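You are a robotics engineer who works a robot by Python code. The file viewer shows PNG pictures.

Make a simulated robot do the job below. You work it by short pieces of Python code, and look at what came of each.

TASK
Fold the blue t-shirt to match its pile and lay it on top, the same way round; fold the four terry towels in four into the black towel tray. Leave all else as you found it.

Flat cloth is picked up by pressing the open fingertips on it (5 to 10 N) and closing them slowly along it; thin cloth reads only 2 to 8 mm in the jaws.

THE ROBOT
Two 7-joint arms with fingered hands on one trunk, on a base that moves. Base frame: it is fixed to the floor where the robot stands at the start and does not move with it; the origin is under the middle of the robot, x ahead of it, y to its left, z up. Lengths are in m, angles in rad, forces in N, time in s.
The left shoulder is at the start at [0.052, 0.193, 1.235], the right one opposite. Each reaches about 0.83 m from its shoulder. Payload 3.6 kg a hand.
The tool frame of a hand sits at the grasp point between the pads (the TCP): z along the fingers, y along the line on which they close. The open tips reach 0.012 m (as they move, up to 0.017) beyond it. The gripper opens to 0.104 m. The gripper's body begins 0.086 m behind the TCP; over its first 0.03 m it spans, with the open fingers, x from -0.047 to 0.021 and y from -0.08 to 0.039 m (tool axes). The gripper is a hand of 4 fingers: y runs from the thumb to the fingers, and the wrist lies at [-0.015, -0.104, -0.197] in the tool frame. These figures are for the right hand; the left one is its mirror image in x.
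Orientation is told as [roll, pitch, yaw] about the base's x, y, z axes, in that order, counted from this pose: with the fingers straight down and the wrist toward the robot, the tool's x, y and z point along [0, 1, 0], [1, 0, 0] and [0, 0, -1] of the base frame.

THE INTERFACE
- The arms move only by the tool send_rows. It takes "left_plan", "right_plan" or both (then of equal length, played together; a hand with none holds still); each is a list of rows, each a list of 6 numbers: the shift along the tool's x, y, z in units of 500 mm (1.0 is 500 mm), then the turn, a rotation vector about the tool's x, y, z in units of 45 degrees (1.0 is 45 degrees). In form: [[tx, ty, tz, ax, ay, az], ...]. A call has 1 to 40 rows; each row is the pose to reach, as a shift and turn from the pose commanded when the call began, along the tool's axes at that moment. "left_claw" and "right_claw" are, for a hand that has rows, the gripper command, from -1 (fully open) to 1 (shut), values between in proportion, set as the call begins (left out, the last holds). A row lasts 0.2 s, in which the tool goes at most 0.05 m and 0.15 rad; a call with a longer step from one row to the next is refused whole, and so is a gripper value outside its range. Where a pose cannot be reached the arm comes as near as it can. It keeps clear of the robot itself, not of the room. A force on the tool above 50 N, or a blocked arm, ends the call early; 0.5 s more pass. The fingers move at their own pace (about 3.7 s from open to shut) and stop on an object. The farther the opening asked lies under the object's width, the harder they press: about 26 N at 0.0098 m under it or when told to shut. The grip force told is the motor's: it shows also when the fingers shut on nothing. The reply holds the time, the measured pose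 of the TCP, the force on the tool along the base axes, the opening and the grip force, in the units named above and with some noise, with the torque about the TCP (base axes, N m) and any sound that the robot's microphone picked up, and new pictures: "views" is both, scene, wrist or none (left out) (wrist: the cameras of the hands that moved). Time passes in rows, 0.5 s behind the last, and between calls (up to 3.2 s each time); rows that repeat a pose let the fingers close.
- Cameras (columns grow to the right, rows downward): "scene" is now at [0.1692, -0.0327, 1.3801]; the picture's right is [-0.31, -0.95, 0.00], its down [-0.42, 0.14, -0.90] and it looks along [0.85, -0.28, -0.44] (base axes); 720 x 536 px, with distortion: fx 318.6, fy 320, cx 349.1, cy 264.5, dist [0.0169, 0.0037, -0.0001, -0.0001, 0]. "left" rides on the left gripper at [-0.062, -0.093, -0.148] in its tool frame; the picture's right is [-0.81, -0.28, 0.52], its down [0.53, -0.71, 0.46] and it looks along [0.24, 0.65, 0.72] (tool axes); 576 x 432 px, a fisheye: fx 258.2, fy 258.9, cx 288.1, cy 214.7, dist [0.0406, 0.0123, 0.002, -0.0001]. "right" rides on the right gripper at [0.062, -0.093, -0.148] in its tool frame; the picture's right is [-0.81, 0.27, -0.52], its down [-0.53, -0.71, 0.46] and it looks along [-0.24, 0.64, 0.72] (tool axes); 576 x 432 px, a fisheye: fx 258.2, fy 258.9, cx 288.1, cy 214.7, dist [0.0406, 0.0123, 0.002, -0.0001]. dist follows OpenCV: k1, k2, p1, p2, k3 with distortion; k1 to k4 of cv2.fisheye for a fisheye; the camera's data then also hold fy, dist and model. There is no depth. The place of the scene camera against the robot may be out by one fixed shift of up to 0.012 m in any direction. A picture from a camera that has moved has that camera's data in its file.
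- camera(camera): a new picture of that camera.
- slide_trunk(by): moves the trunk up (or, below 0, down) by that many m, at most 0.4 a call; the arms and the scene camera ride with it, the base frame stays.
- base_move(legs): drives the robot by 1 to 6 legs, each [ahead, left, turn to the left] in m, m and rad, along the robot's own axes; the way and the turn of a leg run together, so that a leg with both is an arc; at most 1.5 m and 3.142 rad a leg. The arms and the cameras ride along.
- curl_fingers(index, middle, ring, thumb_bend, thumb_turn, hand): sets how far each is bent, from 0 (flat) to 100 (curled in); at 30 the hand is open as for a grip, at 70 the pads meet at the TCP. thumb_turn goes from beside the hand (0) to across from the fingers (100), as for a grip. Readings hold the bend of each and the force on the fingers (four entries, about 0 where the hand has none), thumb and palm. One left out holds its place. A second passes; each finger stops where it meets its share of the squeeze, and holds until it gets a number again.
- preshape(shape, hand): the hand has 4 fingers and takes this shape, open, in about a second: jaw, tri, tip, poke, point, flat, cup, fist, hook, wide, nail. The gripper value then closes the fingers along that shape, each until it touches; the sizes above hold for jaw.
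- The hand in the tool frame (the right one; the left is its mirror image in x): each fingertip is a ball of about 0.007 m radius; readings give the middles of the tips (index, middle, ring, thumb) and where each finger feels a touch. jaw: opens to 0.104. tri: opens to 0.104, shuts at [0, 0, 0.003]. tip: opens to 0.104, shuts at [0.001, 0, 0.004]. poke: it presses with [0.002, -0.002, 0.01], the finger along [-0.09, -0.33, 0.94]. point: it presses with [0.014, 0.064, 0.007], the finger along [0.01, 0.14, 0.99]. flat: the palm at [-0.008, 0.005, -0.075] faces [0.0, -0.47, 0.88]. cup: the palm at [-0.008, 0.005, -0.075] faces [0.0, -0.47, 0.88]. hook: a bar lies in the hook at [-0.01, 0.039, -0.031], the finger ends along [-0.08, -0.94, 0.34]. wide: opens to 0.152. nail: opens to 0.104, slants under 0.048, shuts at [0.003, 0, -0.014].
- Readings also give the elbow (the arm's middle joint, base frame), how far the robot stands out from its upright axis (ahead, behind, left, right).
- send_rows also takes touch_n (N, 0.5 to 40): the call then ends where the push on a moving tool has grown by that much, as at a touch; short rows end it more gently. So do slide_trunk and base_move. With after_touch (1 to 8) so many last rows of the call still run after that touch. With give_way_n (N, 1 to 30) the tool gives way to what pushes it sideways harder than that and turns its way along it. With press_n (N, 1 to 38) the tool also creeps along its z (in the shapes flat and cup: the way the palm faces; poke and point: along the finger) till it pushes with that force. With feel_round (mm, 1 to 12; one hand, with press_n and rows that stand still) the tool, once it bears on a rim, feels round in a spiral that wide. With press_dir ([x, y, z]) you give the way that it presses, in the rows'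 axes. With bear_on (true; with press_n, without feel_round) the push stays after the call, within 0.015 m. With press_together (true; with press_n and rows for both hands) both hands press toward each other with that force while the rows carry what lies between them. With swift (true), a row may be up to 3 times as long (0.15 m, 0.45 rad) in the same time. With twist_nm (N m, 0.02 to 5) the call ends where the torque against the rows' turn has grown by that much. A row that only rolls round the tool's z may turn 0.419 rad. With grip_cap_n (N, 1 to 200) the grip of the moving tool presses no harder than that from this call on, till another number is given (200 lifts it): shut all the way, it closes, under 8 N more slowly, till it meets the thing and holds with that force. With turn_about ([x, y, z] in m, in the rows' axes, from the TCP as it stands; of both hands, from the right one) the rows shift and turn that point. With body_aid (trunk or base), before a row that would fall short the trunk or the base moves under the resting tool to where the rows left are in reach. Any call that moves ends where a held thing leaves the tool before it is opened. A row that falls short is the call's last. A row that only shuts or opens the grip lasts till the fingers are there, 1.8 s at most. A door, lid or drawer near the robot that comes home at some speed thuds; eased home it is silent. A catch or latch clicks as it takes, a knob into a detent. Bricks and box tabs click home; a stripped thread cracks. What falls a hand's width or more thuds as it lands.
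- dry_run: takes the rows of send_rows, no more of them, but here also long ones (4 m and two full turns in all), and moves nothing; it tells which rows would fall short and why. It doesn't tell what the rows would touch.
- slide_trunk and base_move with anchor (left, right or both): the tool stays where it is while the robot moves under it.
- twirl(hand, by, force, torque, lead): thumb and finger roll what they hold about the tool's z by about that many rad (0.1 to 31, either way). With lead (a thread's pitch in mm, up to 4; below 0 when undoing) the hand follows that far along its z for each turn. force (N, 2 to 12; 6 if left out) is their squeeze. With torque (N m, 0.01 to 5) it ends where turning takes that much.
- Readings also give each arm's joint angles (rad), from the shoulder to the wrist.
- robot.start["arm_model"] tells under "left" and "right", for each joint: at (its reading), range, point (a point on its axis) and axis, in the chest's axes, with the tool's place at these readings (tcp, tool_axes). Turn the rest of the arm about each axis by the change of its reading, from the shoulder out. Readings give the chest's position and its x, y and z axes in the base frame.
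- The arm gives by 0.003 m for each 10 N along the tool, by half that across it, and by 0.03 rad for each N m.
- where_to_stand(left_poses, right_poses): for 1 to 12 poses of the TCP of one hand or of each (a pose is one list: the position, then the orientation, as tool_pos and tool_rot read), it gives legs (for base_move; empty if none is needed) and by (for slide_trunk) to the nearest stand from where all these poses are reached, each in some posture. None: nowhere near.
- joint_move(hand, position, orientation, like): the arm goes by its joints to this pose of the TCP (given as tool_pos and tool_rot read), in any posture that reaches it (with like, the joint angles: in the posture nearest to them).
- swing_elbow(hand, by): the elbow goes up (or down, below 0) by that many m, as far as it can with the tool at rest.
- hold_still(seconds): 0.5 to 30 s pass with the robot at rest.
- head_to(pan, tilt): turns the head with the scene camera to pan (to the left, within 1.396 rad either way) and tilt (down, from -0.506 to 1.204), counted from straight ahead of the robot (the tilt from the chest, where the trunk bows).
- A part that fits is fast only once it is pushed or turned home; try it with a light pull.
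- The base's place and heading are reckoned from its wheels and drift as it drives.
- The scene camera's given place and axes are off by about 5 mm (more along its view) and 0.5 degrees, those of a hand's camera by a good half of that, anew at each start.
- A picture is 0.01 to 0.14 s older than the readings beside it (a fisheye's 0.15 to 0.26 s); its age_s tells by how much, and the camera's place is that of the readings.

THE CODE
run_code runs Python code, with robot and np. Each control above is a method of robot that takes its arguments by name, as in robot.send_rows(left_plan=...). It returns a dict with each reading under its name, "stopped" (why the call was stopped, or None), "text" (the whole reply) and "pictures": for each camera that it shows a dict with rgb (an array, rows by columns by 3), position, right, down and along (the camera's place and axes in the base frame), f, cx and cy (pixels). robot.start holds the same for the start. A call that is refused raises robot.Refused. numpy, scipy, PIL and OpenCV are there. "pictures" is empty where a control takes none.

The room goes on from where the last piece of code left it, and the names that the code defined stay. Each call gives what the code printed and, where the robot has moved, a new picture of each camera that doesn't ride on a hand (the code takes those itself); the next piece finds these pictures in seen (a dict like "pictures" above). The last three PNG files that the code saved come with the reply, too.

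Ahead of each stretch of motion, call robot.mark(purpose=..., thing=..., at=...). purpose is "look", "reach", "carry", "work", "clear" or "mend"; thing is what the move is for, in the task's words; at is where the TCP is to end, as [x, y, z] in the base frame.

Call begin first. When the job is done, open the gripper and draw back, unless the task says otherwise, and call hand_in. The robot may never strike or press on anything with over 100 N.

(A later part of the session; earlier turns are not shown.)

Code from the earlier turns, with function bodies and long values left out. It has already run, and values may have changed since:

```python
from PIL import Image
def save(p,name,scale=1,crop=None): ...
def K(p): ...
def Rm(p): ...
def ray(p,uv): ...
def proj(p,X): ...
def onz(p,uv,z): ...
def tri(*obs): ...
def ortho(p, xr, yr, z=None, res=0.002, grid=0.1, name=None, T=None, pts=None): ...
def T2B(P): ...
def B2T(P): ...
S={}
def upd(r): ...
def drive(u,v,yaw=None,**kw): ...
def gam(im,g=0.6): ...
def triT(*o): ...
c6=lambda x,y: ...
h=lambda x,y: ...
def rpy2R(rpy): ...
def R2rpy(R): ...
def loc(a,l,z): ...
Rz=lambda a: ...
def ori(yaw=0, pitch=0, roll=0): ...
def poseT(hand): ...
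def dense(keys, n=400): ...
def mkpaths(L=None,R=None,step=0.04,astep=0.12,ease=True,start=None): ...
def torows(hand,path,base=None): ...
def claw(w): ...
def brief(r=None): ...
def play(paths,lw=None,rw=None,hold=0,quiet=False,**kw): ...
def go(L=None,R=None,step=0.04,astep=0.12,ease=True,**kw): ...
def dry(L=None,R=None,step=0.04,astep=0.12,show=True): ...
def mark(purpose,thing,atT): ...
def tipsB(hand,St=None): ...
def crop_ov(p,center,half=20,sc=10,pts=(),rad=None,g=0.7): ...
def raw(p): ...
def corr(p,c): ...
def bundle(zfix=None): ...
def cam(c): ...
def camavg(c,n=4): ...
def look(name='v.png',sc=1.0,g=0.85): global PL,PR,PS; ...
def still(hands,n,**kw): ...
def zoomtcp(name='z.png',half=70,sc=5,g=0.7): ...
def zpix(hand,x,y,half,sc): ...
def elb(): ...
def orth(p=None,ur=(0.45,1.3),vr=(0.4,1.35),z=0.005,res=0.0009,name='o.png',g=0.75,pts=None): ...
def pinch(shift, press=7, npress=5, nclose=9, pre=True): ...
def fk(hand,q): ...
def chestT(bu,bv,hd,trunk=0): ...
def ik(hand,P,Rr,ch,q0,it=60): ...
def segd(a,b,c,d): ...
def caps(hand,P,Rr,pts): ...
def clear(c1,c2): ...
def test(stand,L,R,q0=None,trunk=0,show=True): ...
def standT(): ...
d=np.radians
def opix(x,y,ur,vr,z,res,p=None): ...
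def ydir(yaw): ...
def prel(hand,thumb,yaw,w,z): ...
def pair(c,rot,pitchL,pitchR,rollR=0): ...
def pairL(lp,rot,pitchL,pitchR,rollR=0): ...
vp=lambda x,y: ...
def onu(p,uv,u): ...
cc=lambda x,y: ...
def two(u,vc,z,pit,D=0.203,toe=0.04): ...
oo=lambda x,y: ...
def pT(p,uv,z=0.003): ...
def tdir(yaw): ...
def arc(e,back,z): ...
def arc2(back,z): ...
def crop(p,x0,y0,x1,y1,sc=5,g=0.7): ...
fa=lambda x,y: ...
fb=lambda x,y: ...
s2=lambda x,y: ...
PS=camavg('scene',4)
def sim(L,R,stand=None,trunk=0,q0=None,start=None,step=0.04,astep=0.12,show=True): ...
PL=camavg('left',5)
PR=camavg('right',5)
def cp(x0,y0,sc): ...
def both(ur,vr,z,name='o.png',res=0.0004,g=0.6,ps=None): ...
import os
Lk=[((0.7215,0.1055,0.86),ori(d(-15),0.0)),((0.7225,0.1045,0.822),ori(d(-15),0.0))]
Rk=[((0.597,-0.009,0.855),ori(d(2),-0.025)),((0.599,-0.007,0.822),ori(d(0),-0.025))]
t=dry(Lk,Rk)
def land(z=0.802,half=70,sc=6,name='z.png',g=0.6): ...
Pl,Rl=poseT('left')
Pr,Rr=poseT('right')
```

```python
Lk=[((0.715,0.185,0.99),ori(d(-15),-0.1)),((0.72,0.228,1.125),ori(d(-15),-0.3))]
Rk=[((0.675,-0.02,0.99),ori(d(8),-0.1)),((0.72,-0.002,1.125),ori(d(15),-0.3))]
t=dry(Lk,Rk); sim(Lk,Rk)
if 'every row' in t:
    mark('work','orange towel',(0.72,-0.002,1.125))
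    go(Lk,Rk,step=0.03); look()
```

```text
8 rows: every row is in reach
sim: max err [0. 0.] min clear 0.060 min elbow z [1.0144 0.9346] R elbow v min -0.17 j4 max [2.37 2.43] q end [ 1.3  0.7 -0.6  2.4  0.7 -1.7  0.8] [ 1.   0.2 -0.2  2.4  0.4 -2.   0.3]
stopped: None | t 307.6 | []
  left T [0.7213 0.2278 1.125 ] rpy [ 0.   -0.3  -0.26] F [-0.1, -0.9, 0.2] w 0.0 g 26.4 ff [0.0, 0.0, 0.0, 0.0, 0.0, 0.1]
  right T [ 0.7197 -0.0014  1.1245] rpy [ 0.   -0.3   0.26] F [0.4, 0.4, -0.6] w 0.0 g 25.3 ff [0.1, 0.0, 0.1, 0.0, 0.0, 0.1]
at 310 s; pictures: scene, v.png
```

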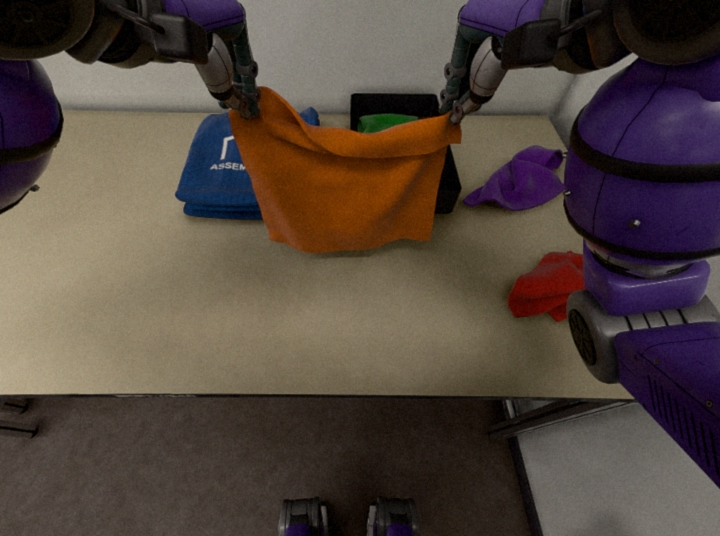

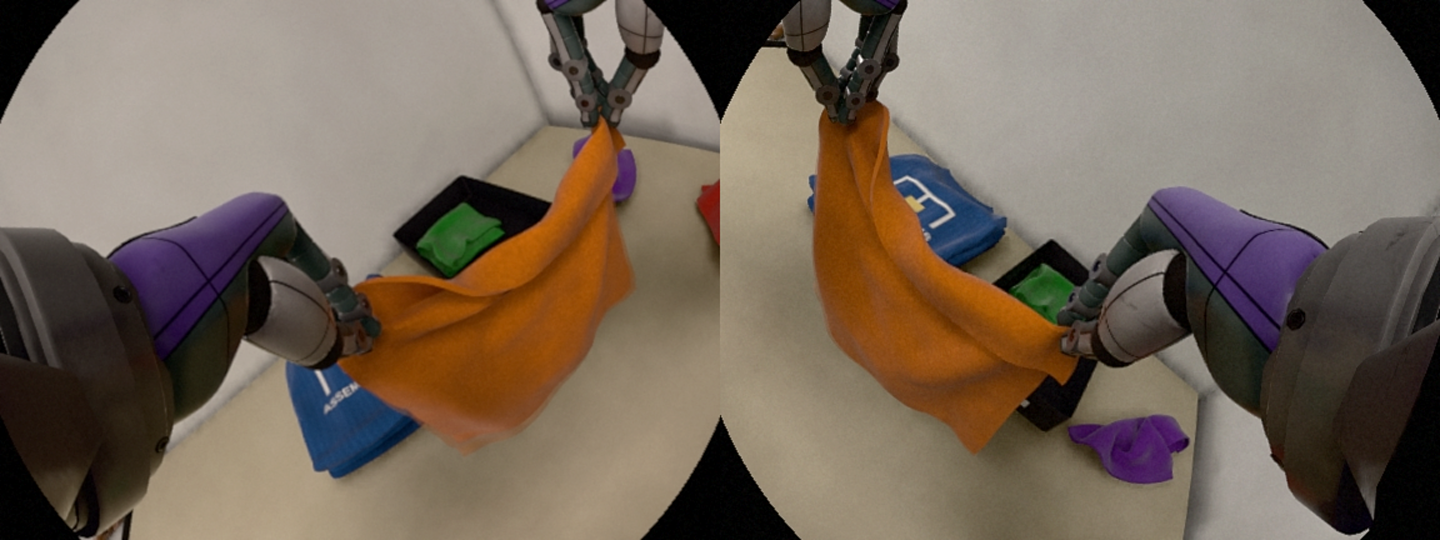

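```python
look(); 
save(crop(PS,200,60,490,270,5,0.6),'a.png'); save(np.hstack([crop(PL,250,70,530,380,3,0.6),crop(PR,50,60,330,370,3,0.6)]),'b.png')
```

```text
at 310 s; pictures: v.png, a.png, b.png
```

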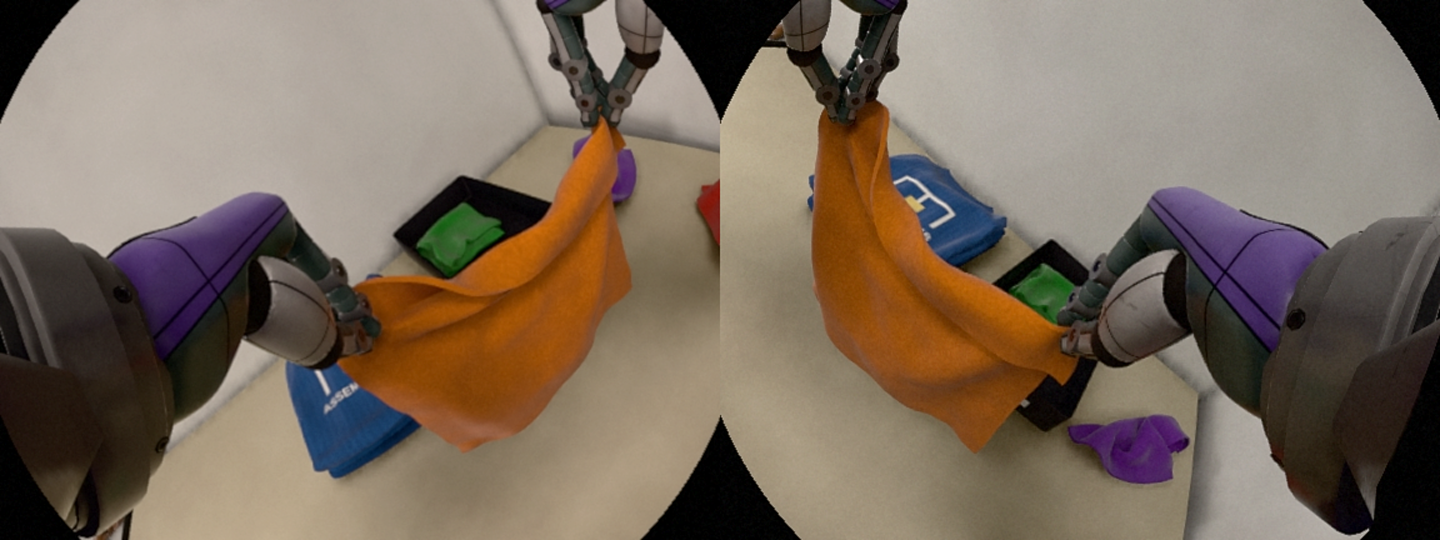

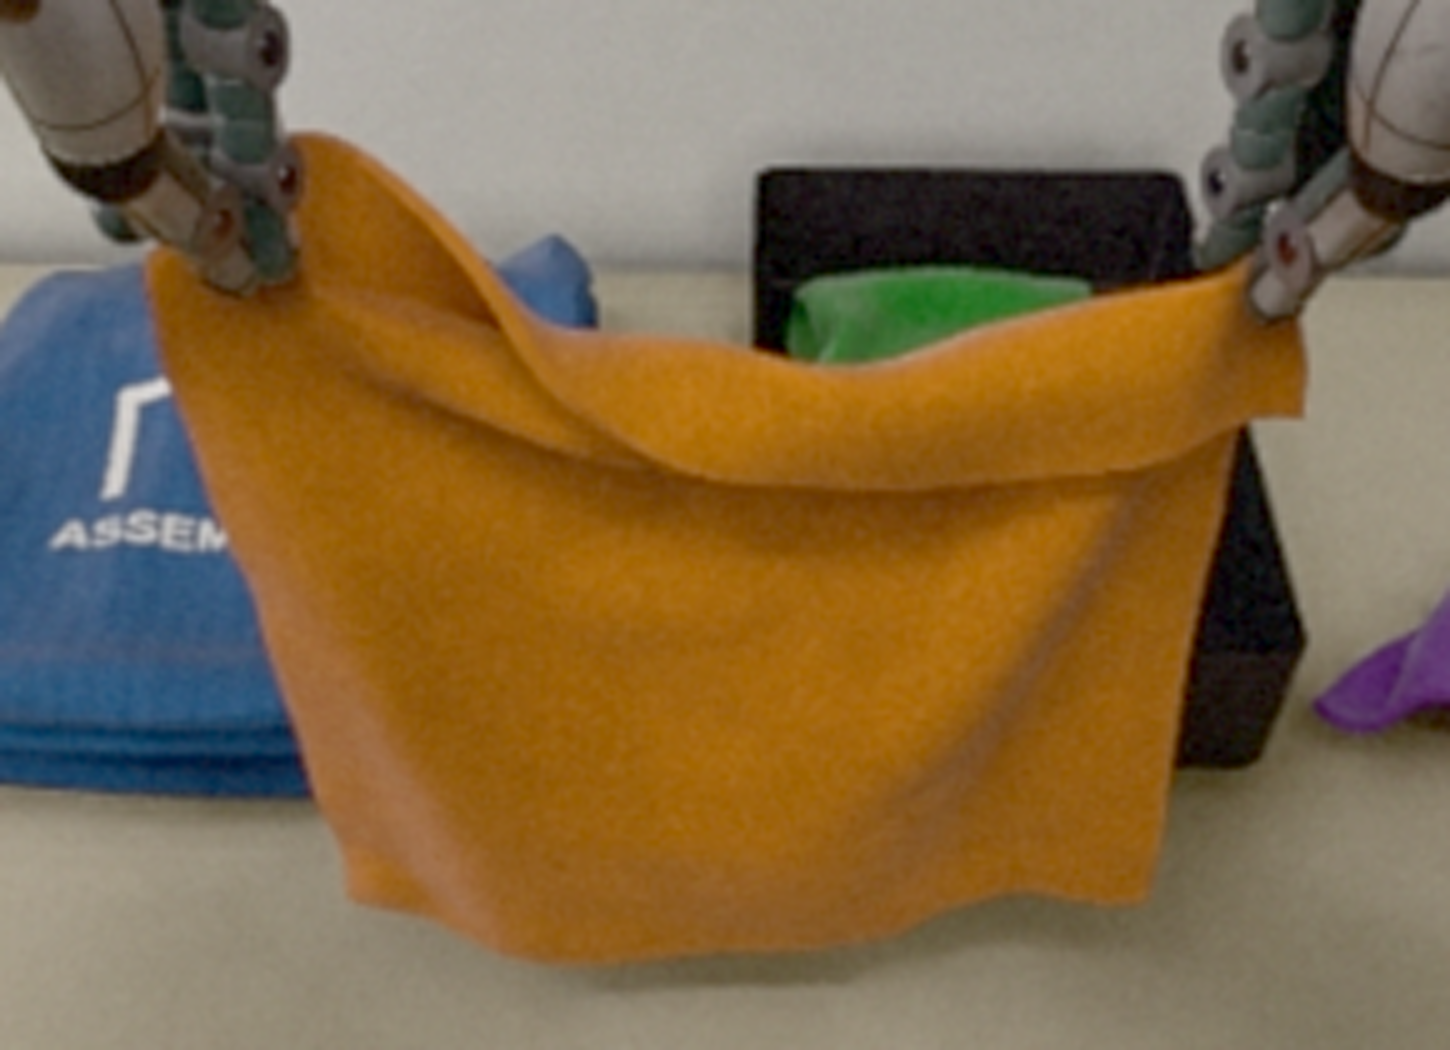

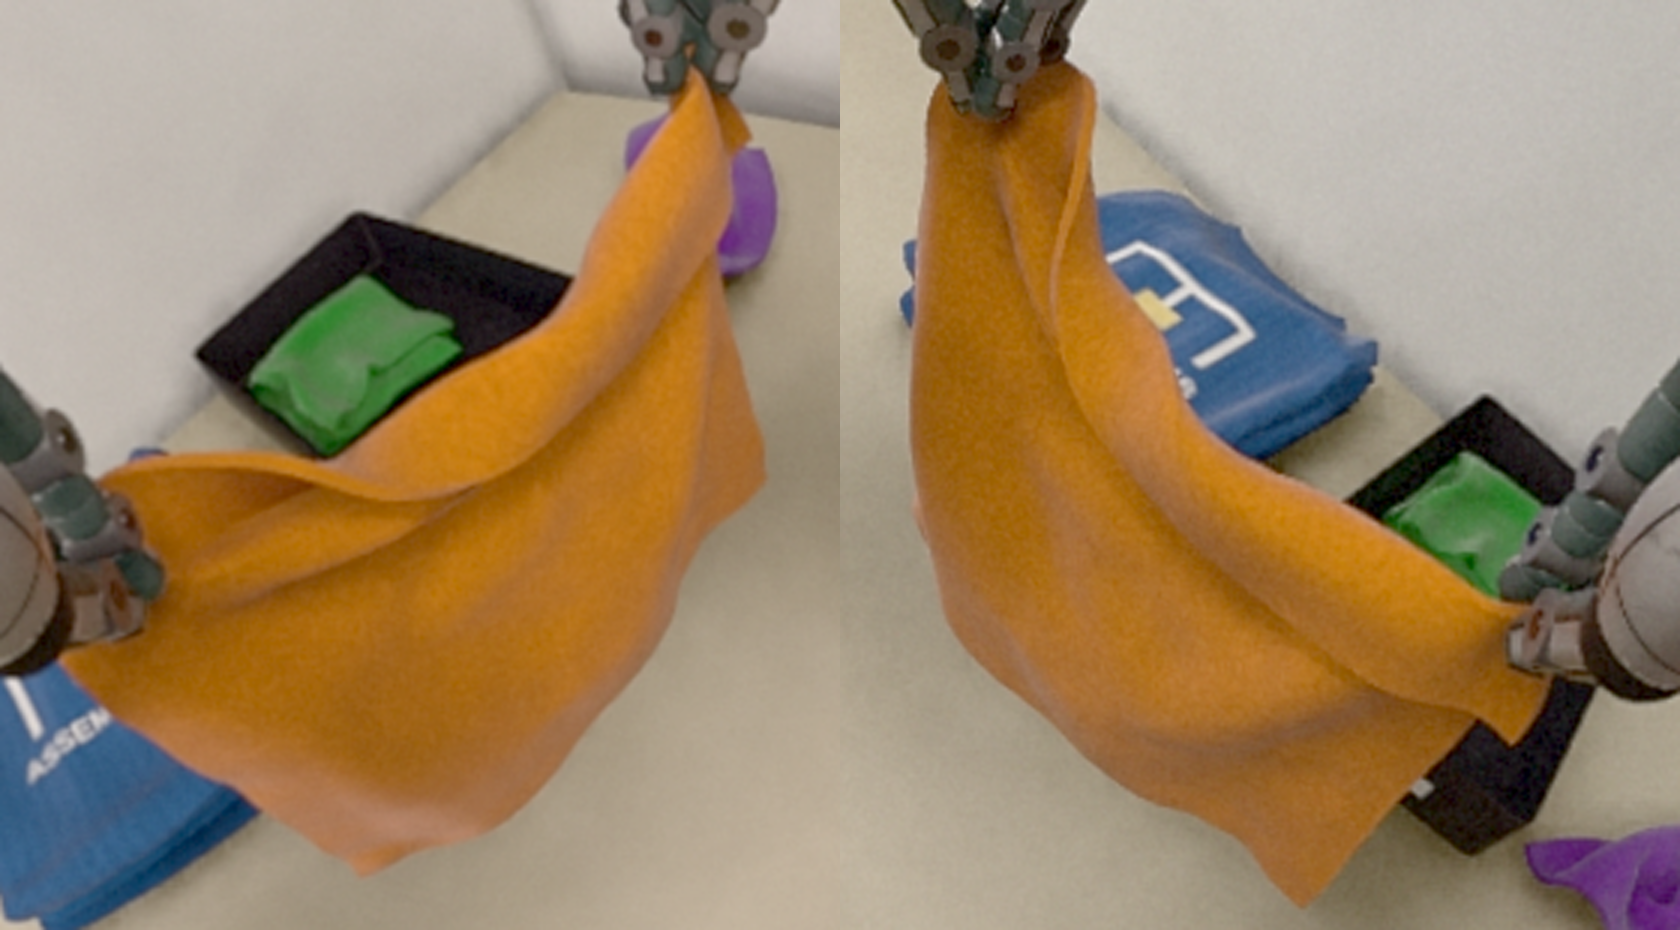

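```python
fs=cp(200,60,5); fl=cp(250,70,3); fr0=cp(50,60,3); fr=lambda x,y:fr0(x-840,y)
print('BL',triT((PS,fs(350,902)),(PL,fl(367,876))))
print('BR',triT((PS,fs(1148,902)),(PL,fl(766,482)),(PR,fr(1303,908))))
print('TRflap',triT((PS,fs(1303,417)),(PL,fl(748,143)),(PR,fr(1512,745))))
print(poseT('left')[0],poseT('right')[0])
# S-lay plan
vL,vR=0.238,-0.012
def two(u,z,p,yl=-15,yr=15,dv=0): return ((u,vL+dv,z),ori(d(yl),p)),((u,vR+dv,z),ori(d(yr),p))
ks=[two(0.695,1.085,-0.25),two(0.705,1.04,-0.25),two(0.755,0.985,-0.3),two(0.80,0.945,-0.35)]
Lk=[k[0] for k in ks]; Rk=[k[1] for k in ks]
t=dry(Lk,Rk); sim(Lk,Rk)
```

```text
BL (array([0.7381, 0.2569, 0.8657]), [[0.8, -0.1], [-0.6, 0.8]])
BR (array([ 0.7337, -0.0296,  0.8707]), [[-0.6, -0.0], [-0.0, -0.1], [0.4, 0.6]])
TRflap (array([ 0.7201, -0.0218,  1.0779]), [[-1.2, 0.6], [0.5, -0.1], [1.6, -0.1]])
[0.7213 0.2278 1.125 ] [ 0.7197 -0.0014  1.1245]
7 rows: every row is in reach
sim: max err [0. 0.] min clear 0.143 min elbow z [1.0331 0.9612] R elbow v min -0.19 j4 max [2.45 2.45] q end [ 0.9  0.7 -0.7  2.   0.3 -1.   0.7] [ 0.7  0.3 -0.3  2.   0.3 -1.2  0.2]
at 310 s; pictures: scene
```

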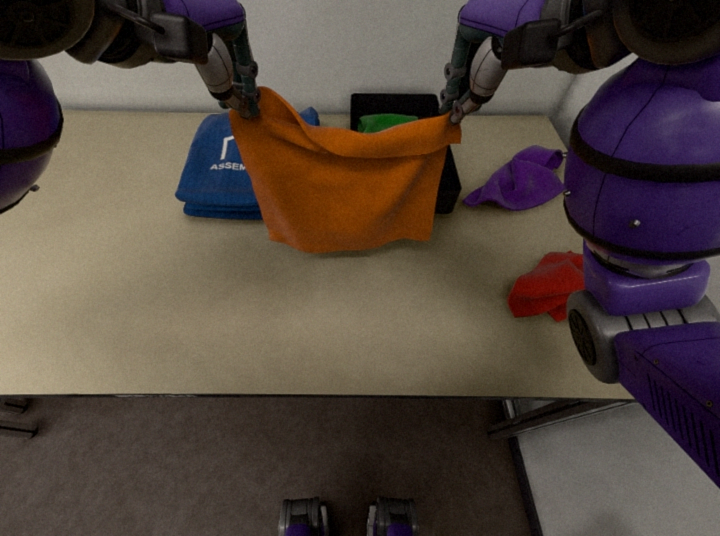

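```python
print([j['range'] for j in robot.start['arm_model']['right']['joints']] if 'joints' in robot.start['arm_model']['right'] else robot.start['arm_model']['right'].keys())
for nm,ks in (('i',[two(0.655,1.075,0.0,-25,25),two(0.665,1.03,0.0,-25,25),two(0.73,0.975,-0.15),two(0.79,0.935,-0.25)]),
              ('ii',[two(0.79,1.09,-0.3),two(0.775,1.04,-0.2),two(0.71,0.98,0.0),two(0.655,0.935,0.1)])):
    Lk=[k[0] for k in ks]; Rk=[k[1] for k in ks]
    print(nm); t=dry(Lk,Rk); sim(Lk,Rk)
```

```text
dict_keys(['at', 'range', 'point', 'axis', 'slides', 'tcp', 'tool_axes'])
i
10 rows: every row is in reach
sim: max err [0. 0.] min clear 0.143 min elbow z [1.0324 0.9845] R elbow v min -0.23 j4 max [2.43 2.43] q end [ 0.9  0.7 -0.7  2.   0.4 -1.1  0.6] [ 0.8  0.5 -0.4  2.   0.4 -1.2  0.4]
ii
9 rows: every row is in reach
sim: max err [0. 0.] min clear 0.126 min elbow z [1.048  0.9614] R elbow v min -0.19 j4 max [2.3  2.31] q end [ 0.9  0.8 -0.8  2.3  0.6 -1.6  0.8] [ 0.6  0.4 -0.4  2.3  0.4 -1.8  0.4]
at 310 s; pictures: scene
```

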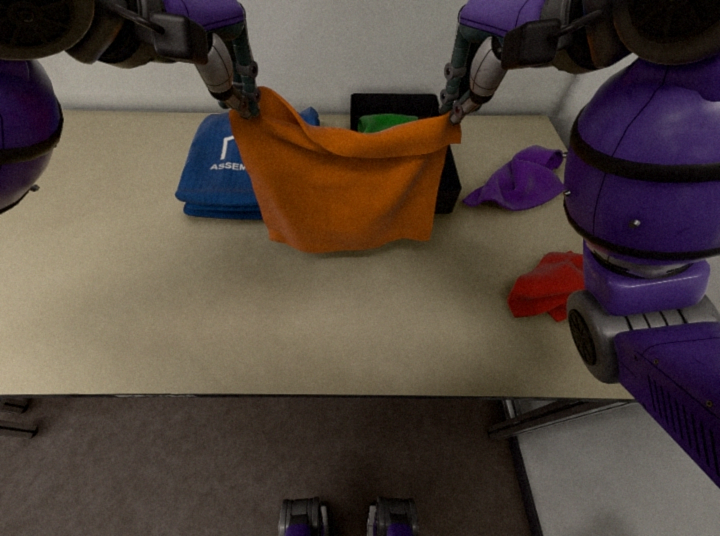

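```python
ks=[two(0.665,1.105,-0.05,-22,22),two(0.655,1.07,0.0,-25,25),two(0.685,1.03,-0.02,-22,22),two(0.745,0.975,-0.1),two(0.80,0.925,-0.1)]
Lk=[k[0] for k in ks]; Rk=[k[1] for k in ks]
t=dry(Lk,Rk)
if 'every row' in t:
    mark('work','orange towel',(0.80,vR,0.925))
    go(Lk,Rk,step=0.018,astep=0.07); look(); save(gam(PS['rgb'],0.7),'s.png',2,crop=(180,100,560,400))
```

```text
10 rows: every row is in reach
stopped: None | t 314.4 | []
  left T [0.7994 0.2375 0.9249] rpy [ 0.   -0.09 -0.27] F [0.5, -1.3, 0.1] w 0.0 g 26.3 ff [0.1, 0.1, 0.1, 0.1, 0.0, 0.1]
  right T [ 0.8005 -0.0127  0.9244] rpy [-0.   -0.09  0.26] F [0.3, 0.8, -0.1] w 0.0 g 26.1 ff [0.0, 0.1, 0.0, 0.0, 0.1, 0.0]
at 315 s; pictures: scene, v.png, s.png
```

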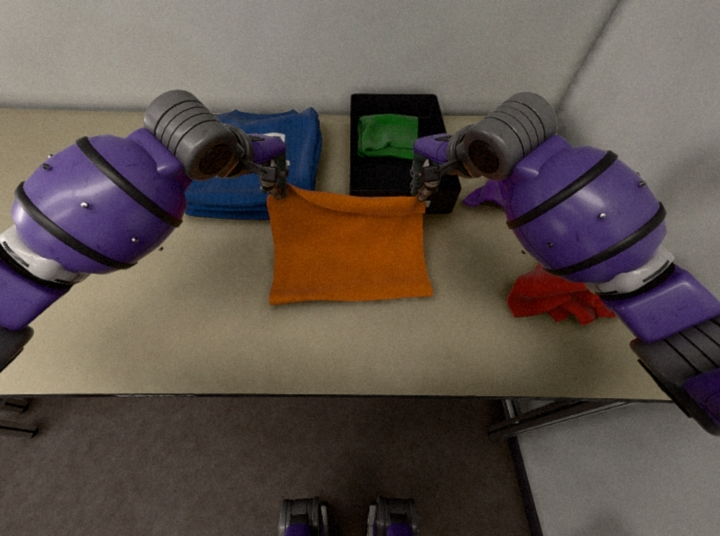

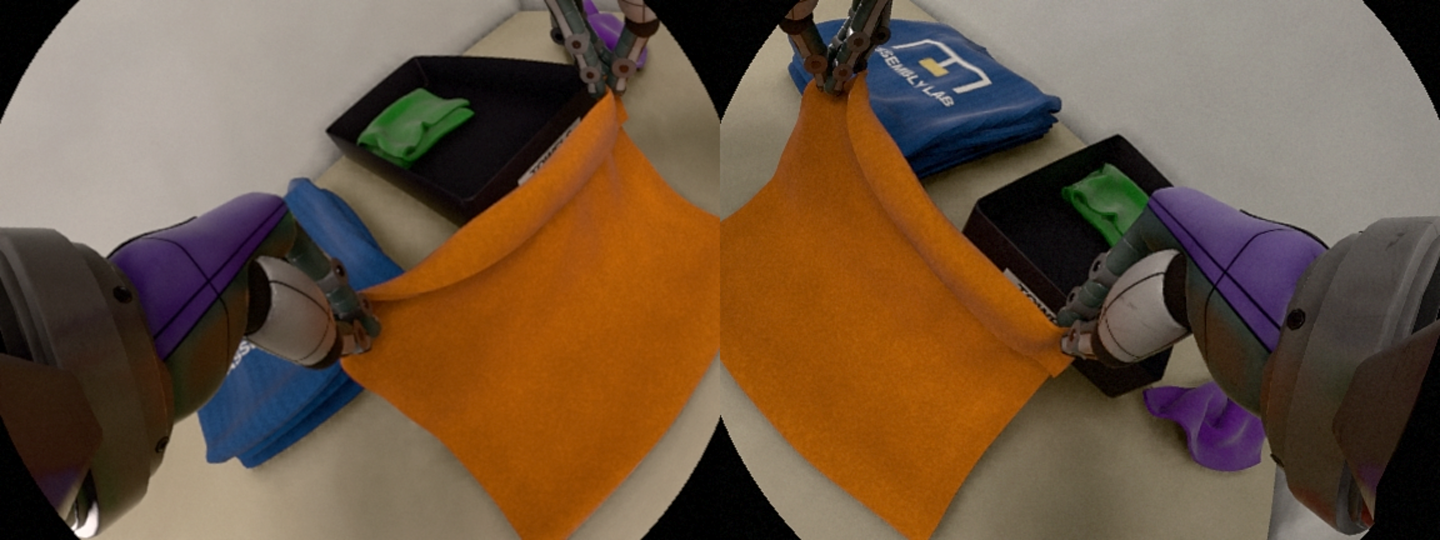

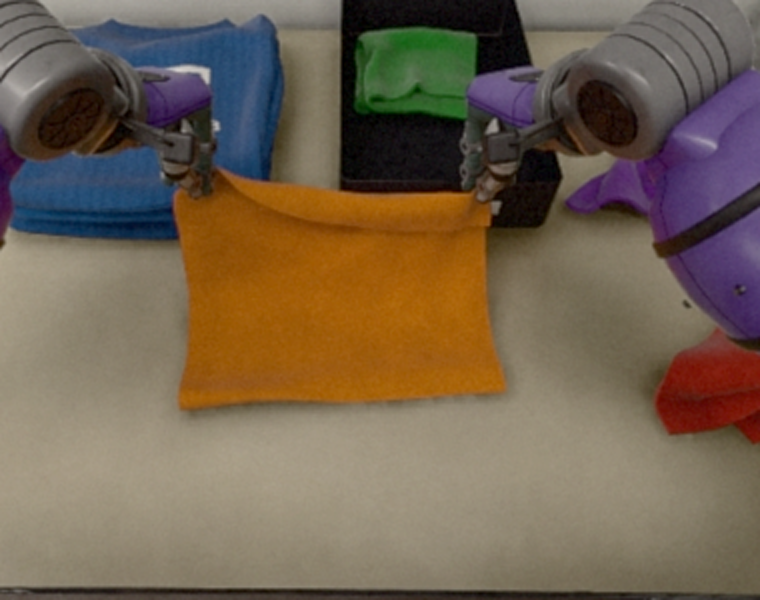

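```python
orth(PS,(0.55,0.9),(-0.1,0.35),z=0.003,res=0.0005,name='o.png')
sc_=lambda x,y:(180+(x+0.5)/2-0.5,100+(y+0.5)/2-0.5)
print(pT(PS,sc_(180,408),0.003),pT(PS,sc_(506,391),0.003),pT(PS,sc_(340,402),0.003))
```

```text
[0.6416 0.258  0.802 ] [ 0.6587 -0.0412  0.802 ] [0.6474 0.1125 0.802 ]
at 315 s; pictures: o.png
```

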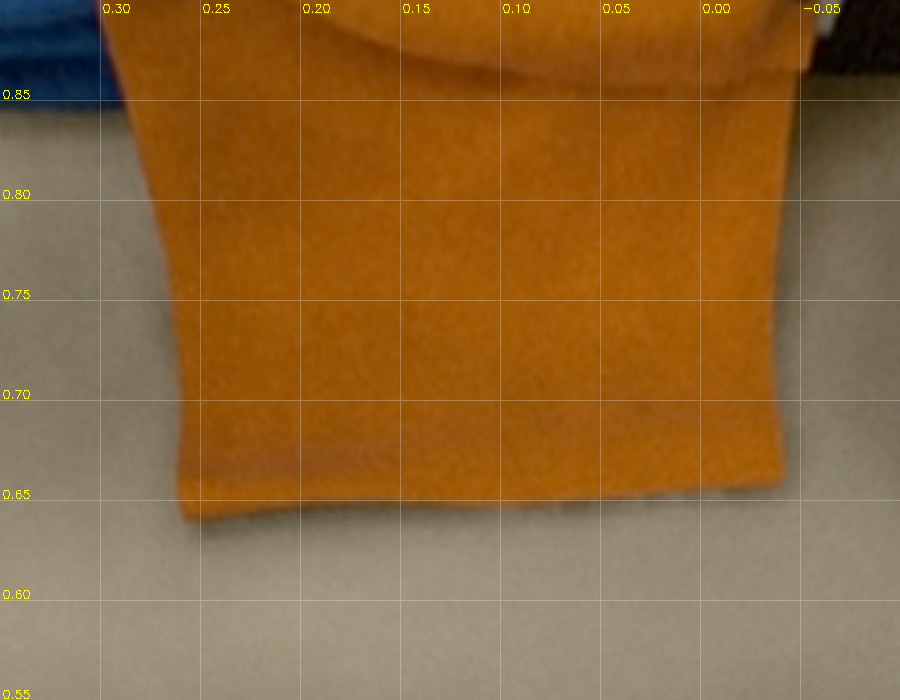

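```python
Lk=[((0.762,0.237,0.915),ori(d(-12),0.08)),((0.722,0.236,0.882),ori(d(-10),0.3)),((0.690,0.235,0.836),ori(d(-8),0.5))]
Rk=[((0.768,-0.013,0.915),ori(d(12),0.08)),((0.736,-0.015,0.882),ori(d(10),0.3)),((0.710,-0.016,0.836),ori(d(8),0.5))]
t=dry(Lk,Rk); sim(Lk,Rk)
if 'every row' in t:
    mark('work','orange towel',(0.71,-0.016,0.836))
    go(Lk,Rk,step=0.016,astep=0.07); look(); save(gam(PS['rgb'],0.7),'s.png',3,crop=(220,170,480,340))
```

```text
7 rows: every row is in reach
sim: max err [0. 0.] min clear 0.089 min elbow z [1.0287 1.0126] R elbow v min -0.23 j4 max [1.87 1.85] q end [ 1.1  0.5 -0.9  1.7  0.8 -1.6  0.7] [ 1.   0.4 -0.7  1.6  0.7 -1.7  0.5]
stopped: None | t 317.4 | []
  left T [0.6907 0.2351 0.8352] rpy [-0.    0.49 -0.14] F [0.9, -0.5, -0.4] w 0.0 g 26.1 ff [0.0, 0.0, 0.0, 0.1, 0.1, 0.0]
  right T [ 0.7098 -0.0154  0.8358] rpy [0.   0.49 0.14] F [0.4, 0.8, 0.1] w 0.0 g 26.1 ff [0.0, 0.0, 0.0, 0.0, 0.1, 0.0]
at 317 s; pictures: scene, v.png, s.png
```

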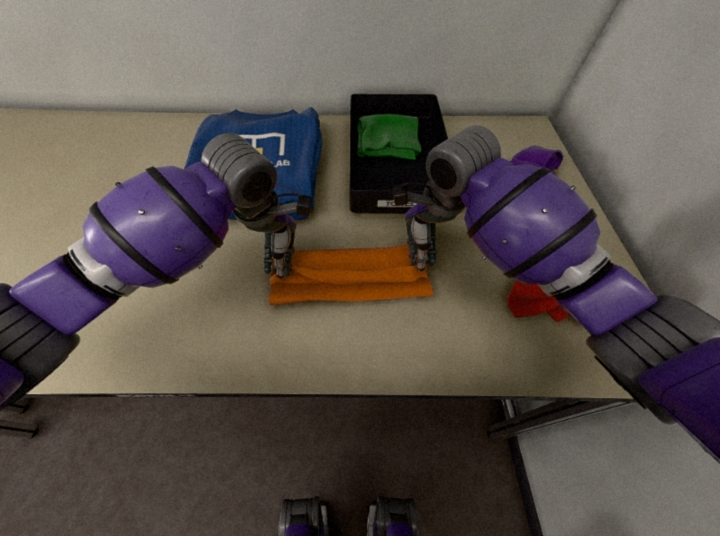

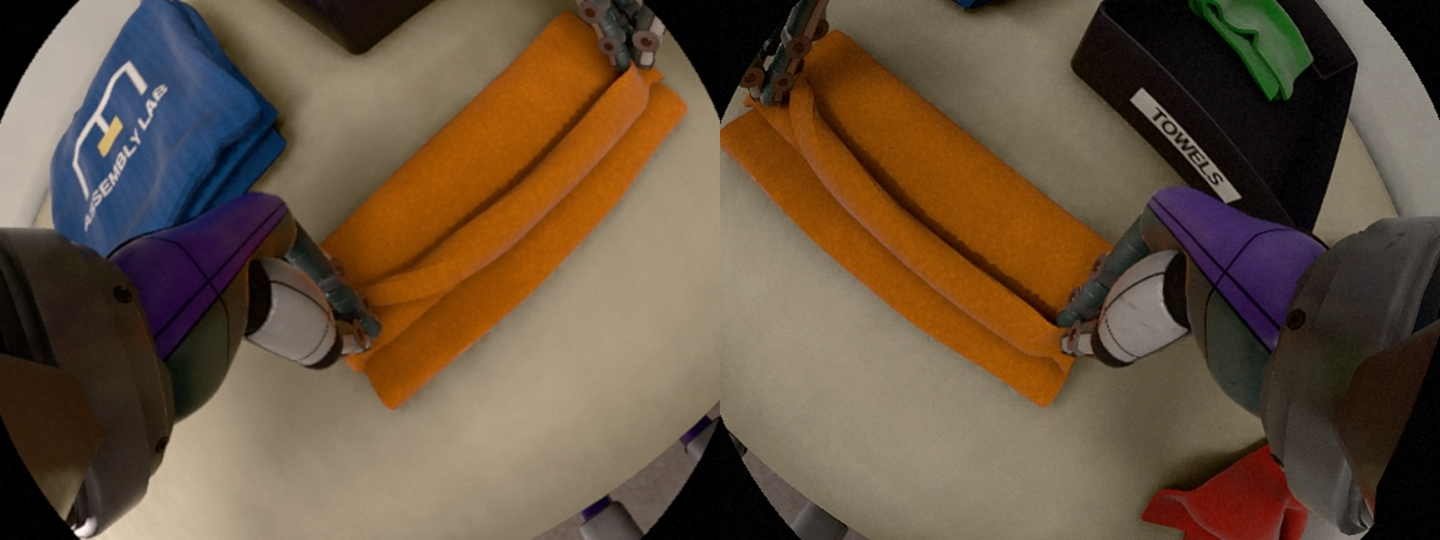

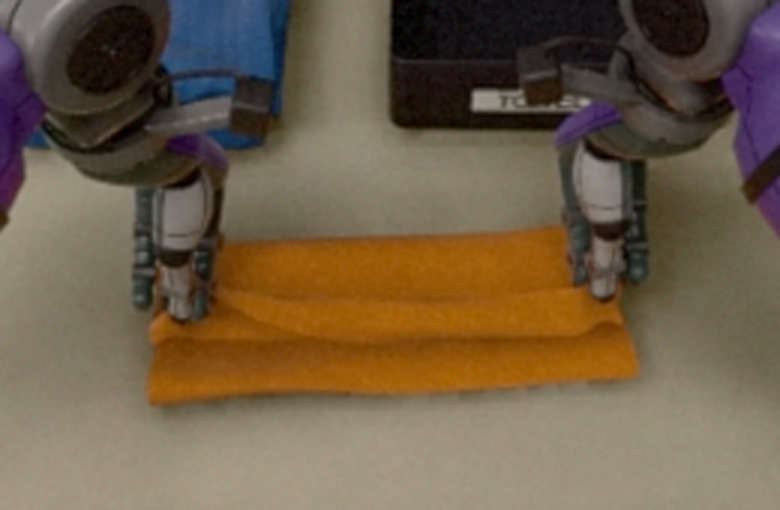

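```python
both((0.6,0.85),(-0.08,0.3),0.008,res=0.00045,ps=(PL,PR)); orth(PS,(0.6,0.85),(-0.08,0.3),z=0.008,res=0.00045,name='a.png'); os.remove('_t.png')
```

```text
at 317 s; pictures: o.png, a.png
```

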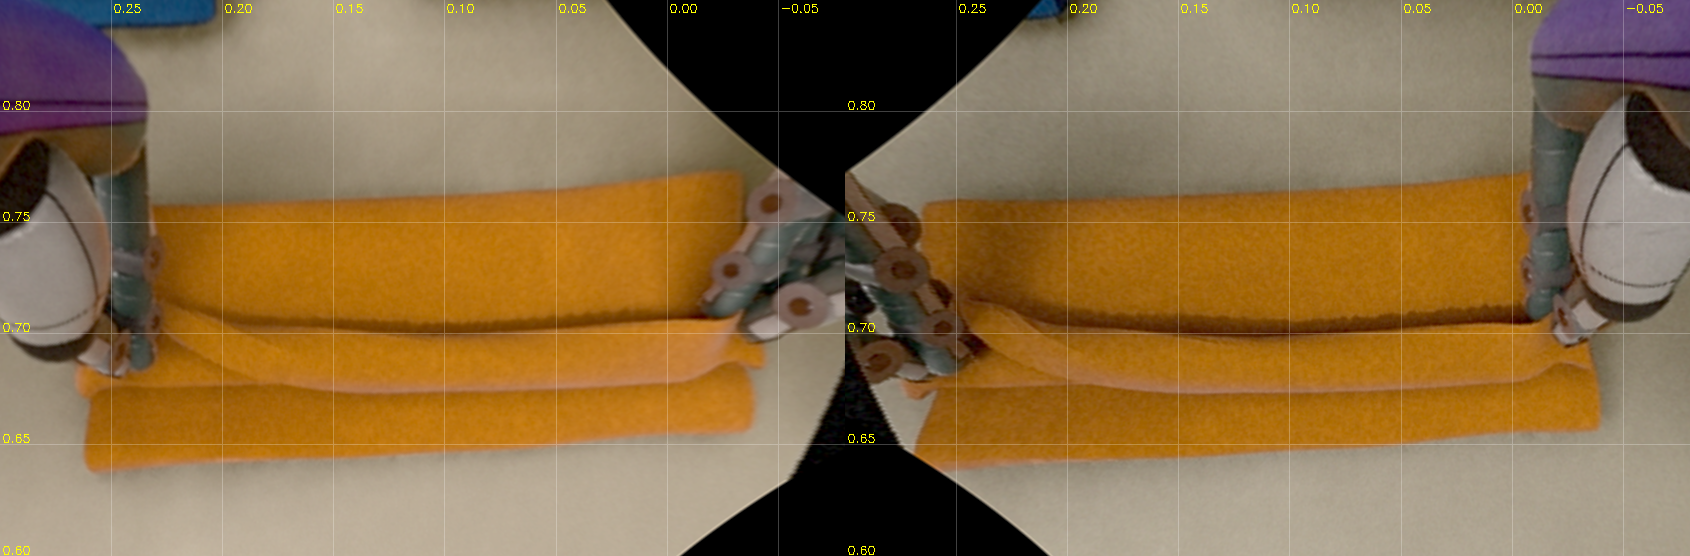

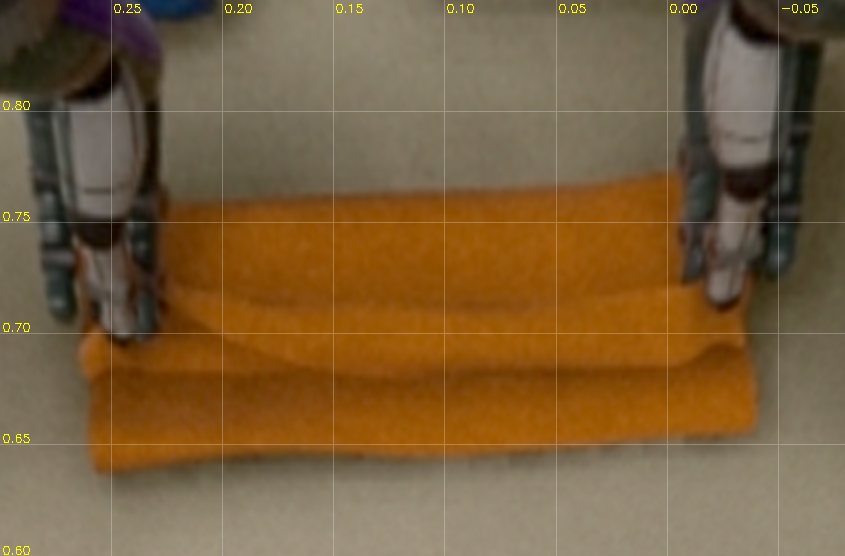

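```python
PL=camavg('left',5);PR=camavg('right',5)
save(np.vstack([np.hstack([crop(PL,260,230,370,340,5,0.6),crop(PL,466,20,576,130,5,0.6)]),np.hstack([crop(PR,0,40,110,150,5,0.6),crop(PR,200,230,310,340,5,0.6)])]),'z.png')
```

```text
at 317 s; pictures: z.png
```

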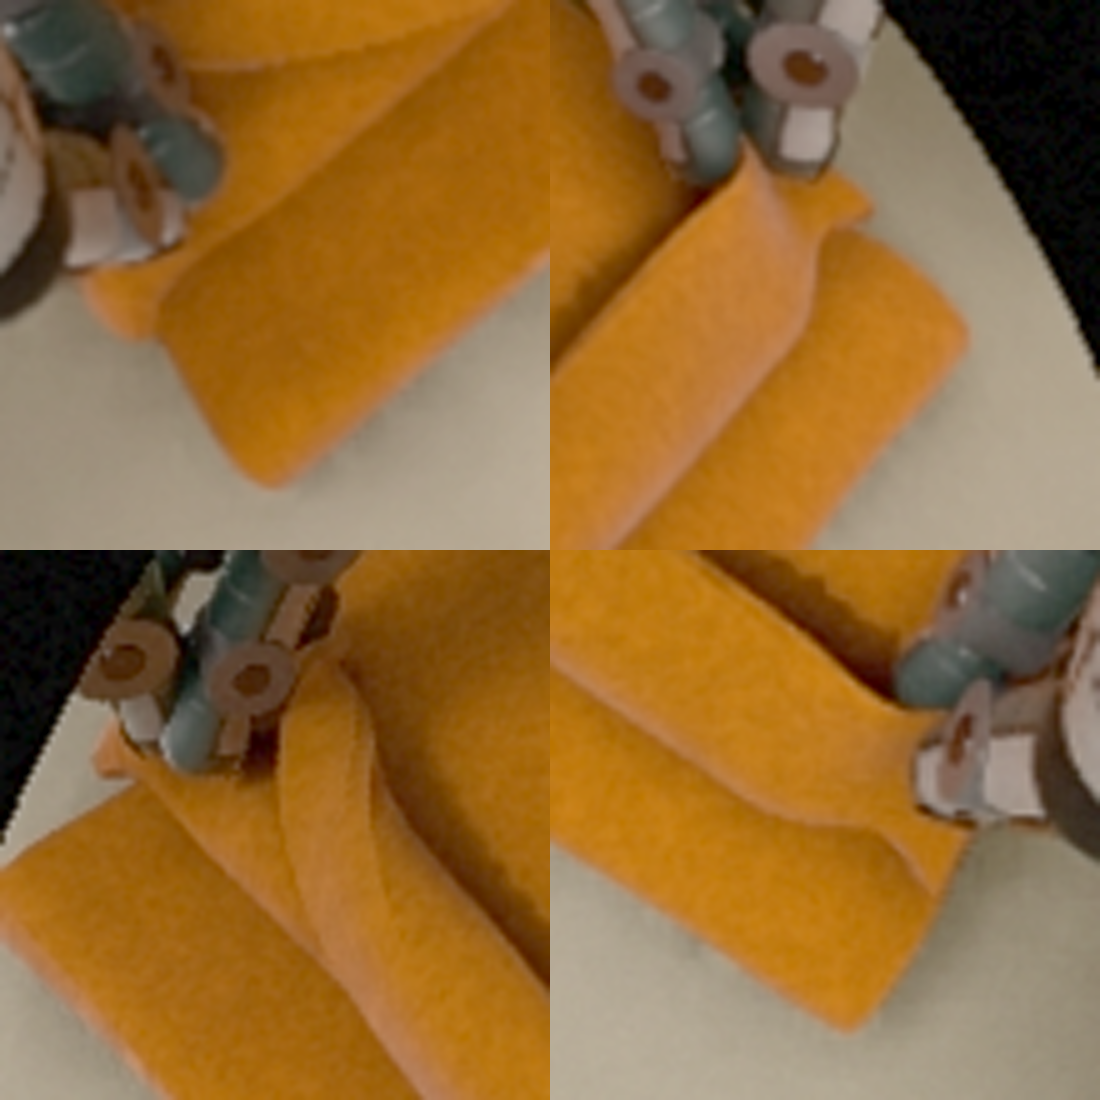

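```python
def two2(ul,ur,z,p,y=12,vl=None,vr=None): return ((ul,vL if vl is None else vl,z),ori(d(-y),p)),((ur,vR if vr is None else vr,z),ori(d(y),p))
vL,vR=0.236,-0.015
ks=[two2(0.715,0.73,0.89,0.35),two2(0.765,0.775,0.925,0.15),two2(0.815,0.82,0.918,0.0),two2(0.846,0.852,0.897,-0.1)]
Lk=[k[0] for k in ks]; Rk=[k[1] for k in ks]
t=dry(Lk,Rk)
if 'every row' in t:
    mark('mend','orange towel',(0.852,vR,0.897))
    go(Lk,Rk,step=0.02,astep=0.08); look(); orth(PS,(0.55,0.9),(-0.1,0.35),z=0.003,res=0.0005,name='o.png')
```

```text
7 rows: every row is in reach
stopped: None | t 320.3 | []
  left T [0.846  0.2355 0.897 ] rpy [ 0.   -0.09 -0.21] F [0.3, -1.3, 0.1] w 0.0 g 25.9 ff [0.1, 0.0, 0.0, 0.1, 0.0, 0.0]
  right T [ 0.8522 -0.0155  0.8969] rpy [ 0.   -0.09  0.21] F [0.0, 0.5, -0.2] w 0.0 g 26.3 ff [0.0, 0.1, 0.0, 0.0, 0.0, 0.0]
at 321 s; pictures: scene, v.png, o.png
```

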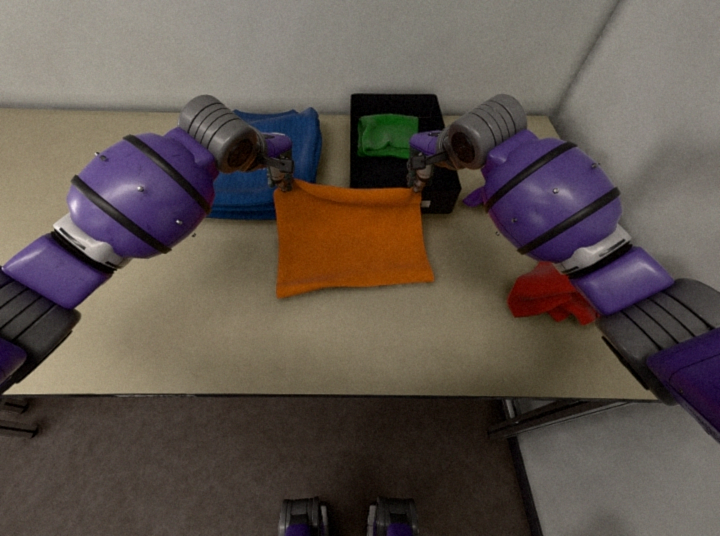

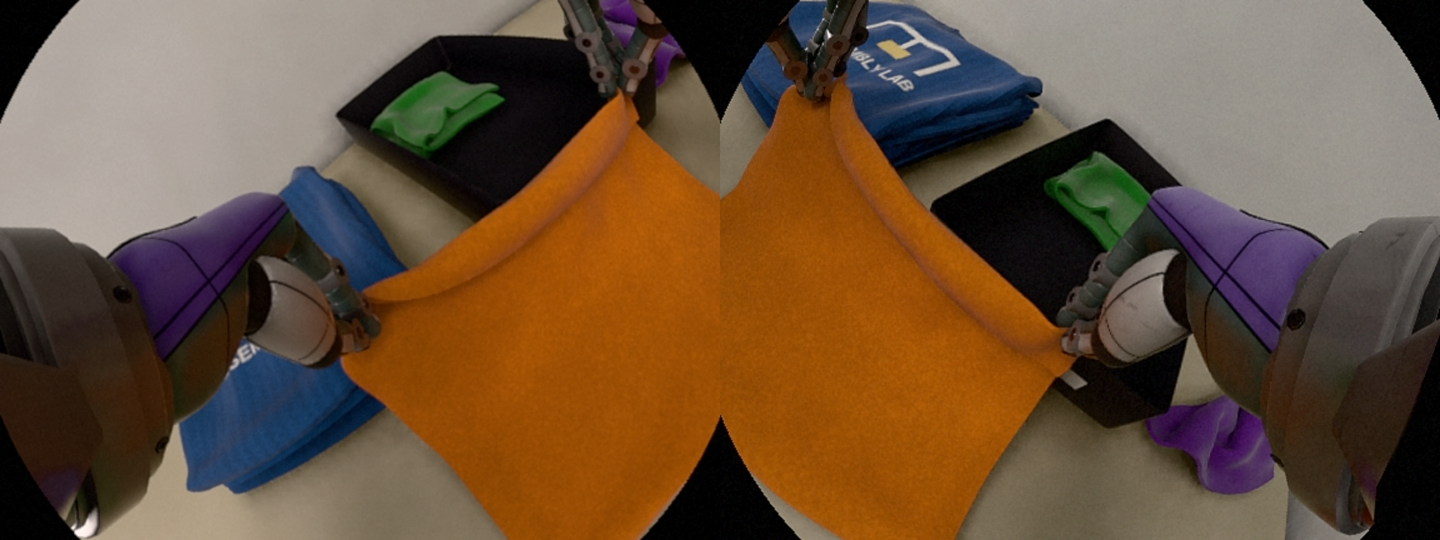

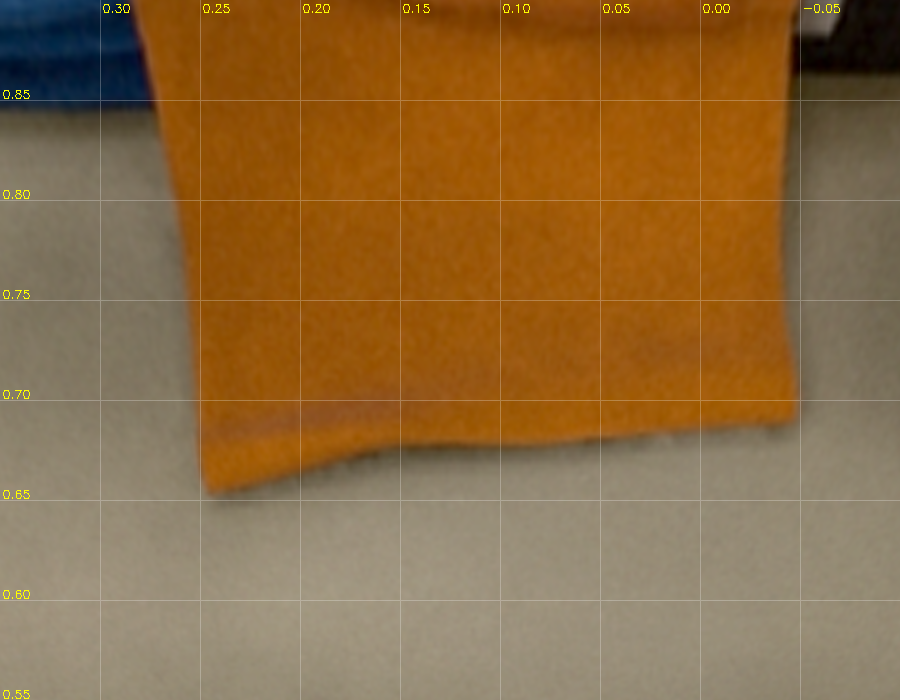

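```python
ks=[two2(0.80,0.80,0.99,-0.12,15),two2(0.785,0.785,1.07,-0.2,15),two2(0.79,0.79,1.12,-0.25,15)]
Lk=[k[0] for k in ks]; Rk=[k[1] for k in ks]
t=dry(Lk,Rk)
if 'every row' in t:
    mark('mend','orange towel',(0.79,vR,1.12))
    go(Lk,Rk,step=0.025,astep=0.08); look(); look(); save(crop(PS,200,40,490,250,5,0.6),'a.png')
```

```text
7 rows: every row is in reach
stopped: None | t 323.3 | []
  left T [0.7903 0.2369 1.1199] rpy [-0.   -0.25 -0.26] F [-0.3, -0.8, 0.3] w 0.0 g 15.1 ff [0.0, 0.0, 0.0, 0.0, 0.0, 0.0]
  right T [ 0.789  -0.0146  1.1193] rpy [ 0.   -0.25  0.25] F [0.5, 0.1, -0.4] w 0.0 g 25.9 ff [0.0, 0.0, 0.1, 0.0, 0.1, 0.0]
at 328 s; pictures: scene, v.png, a.png
```

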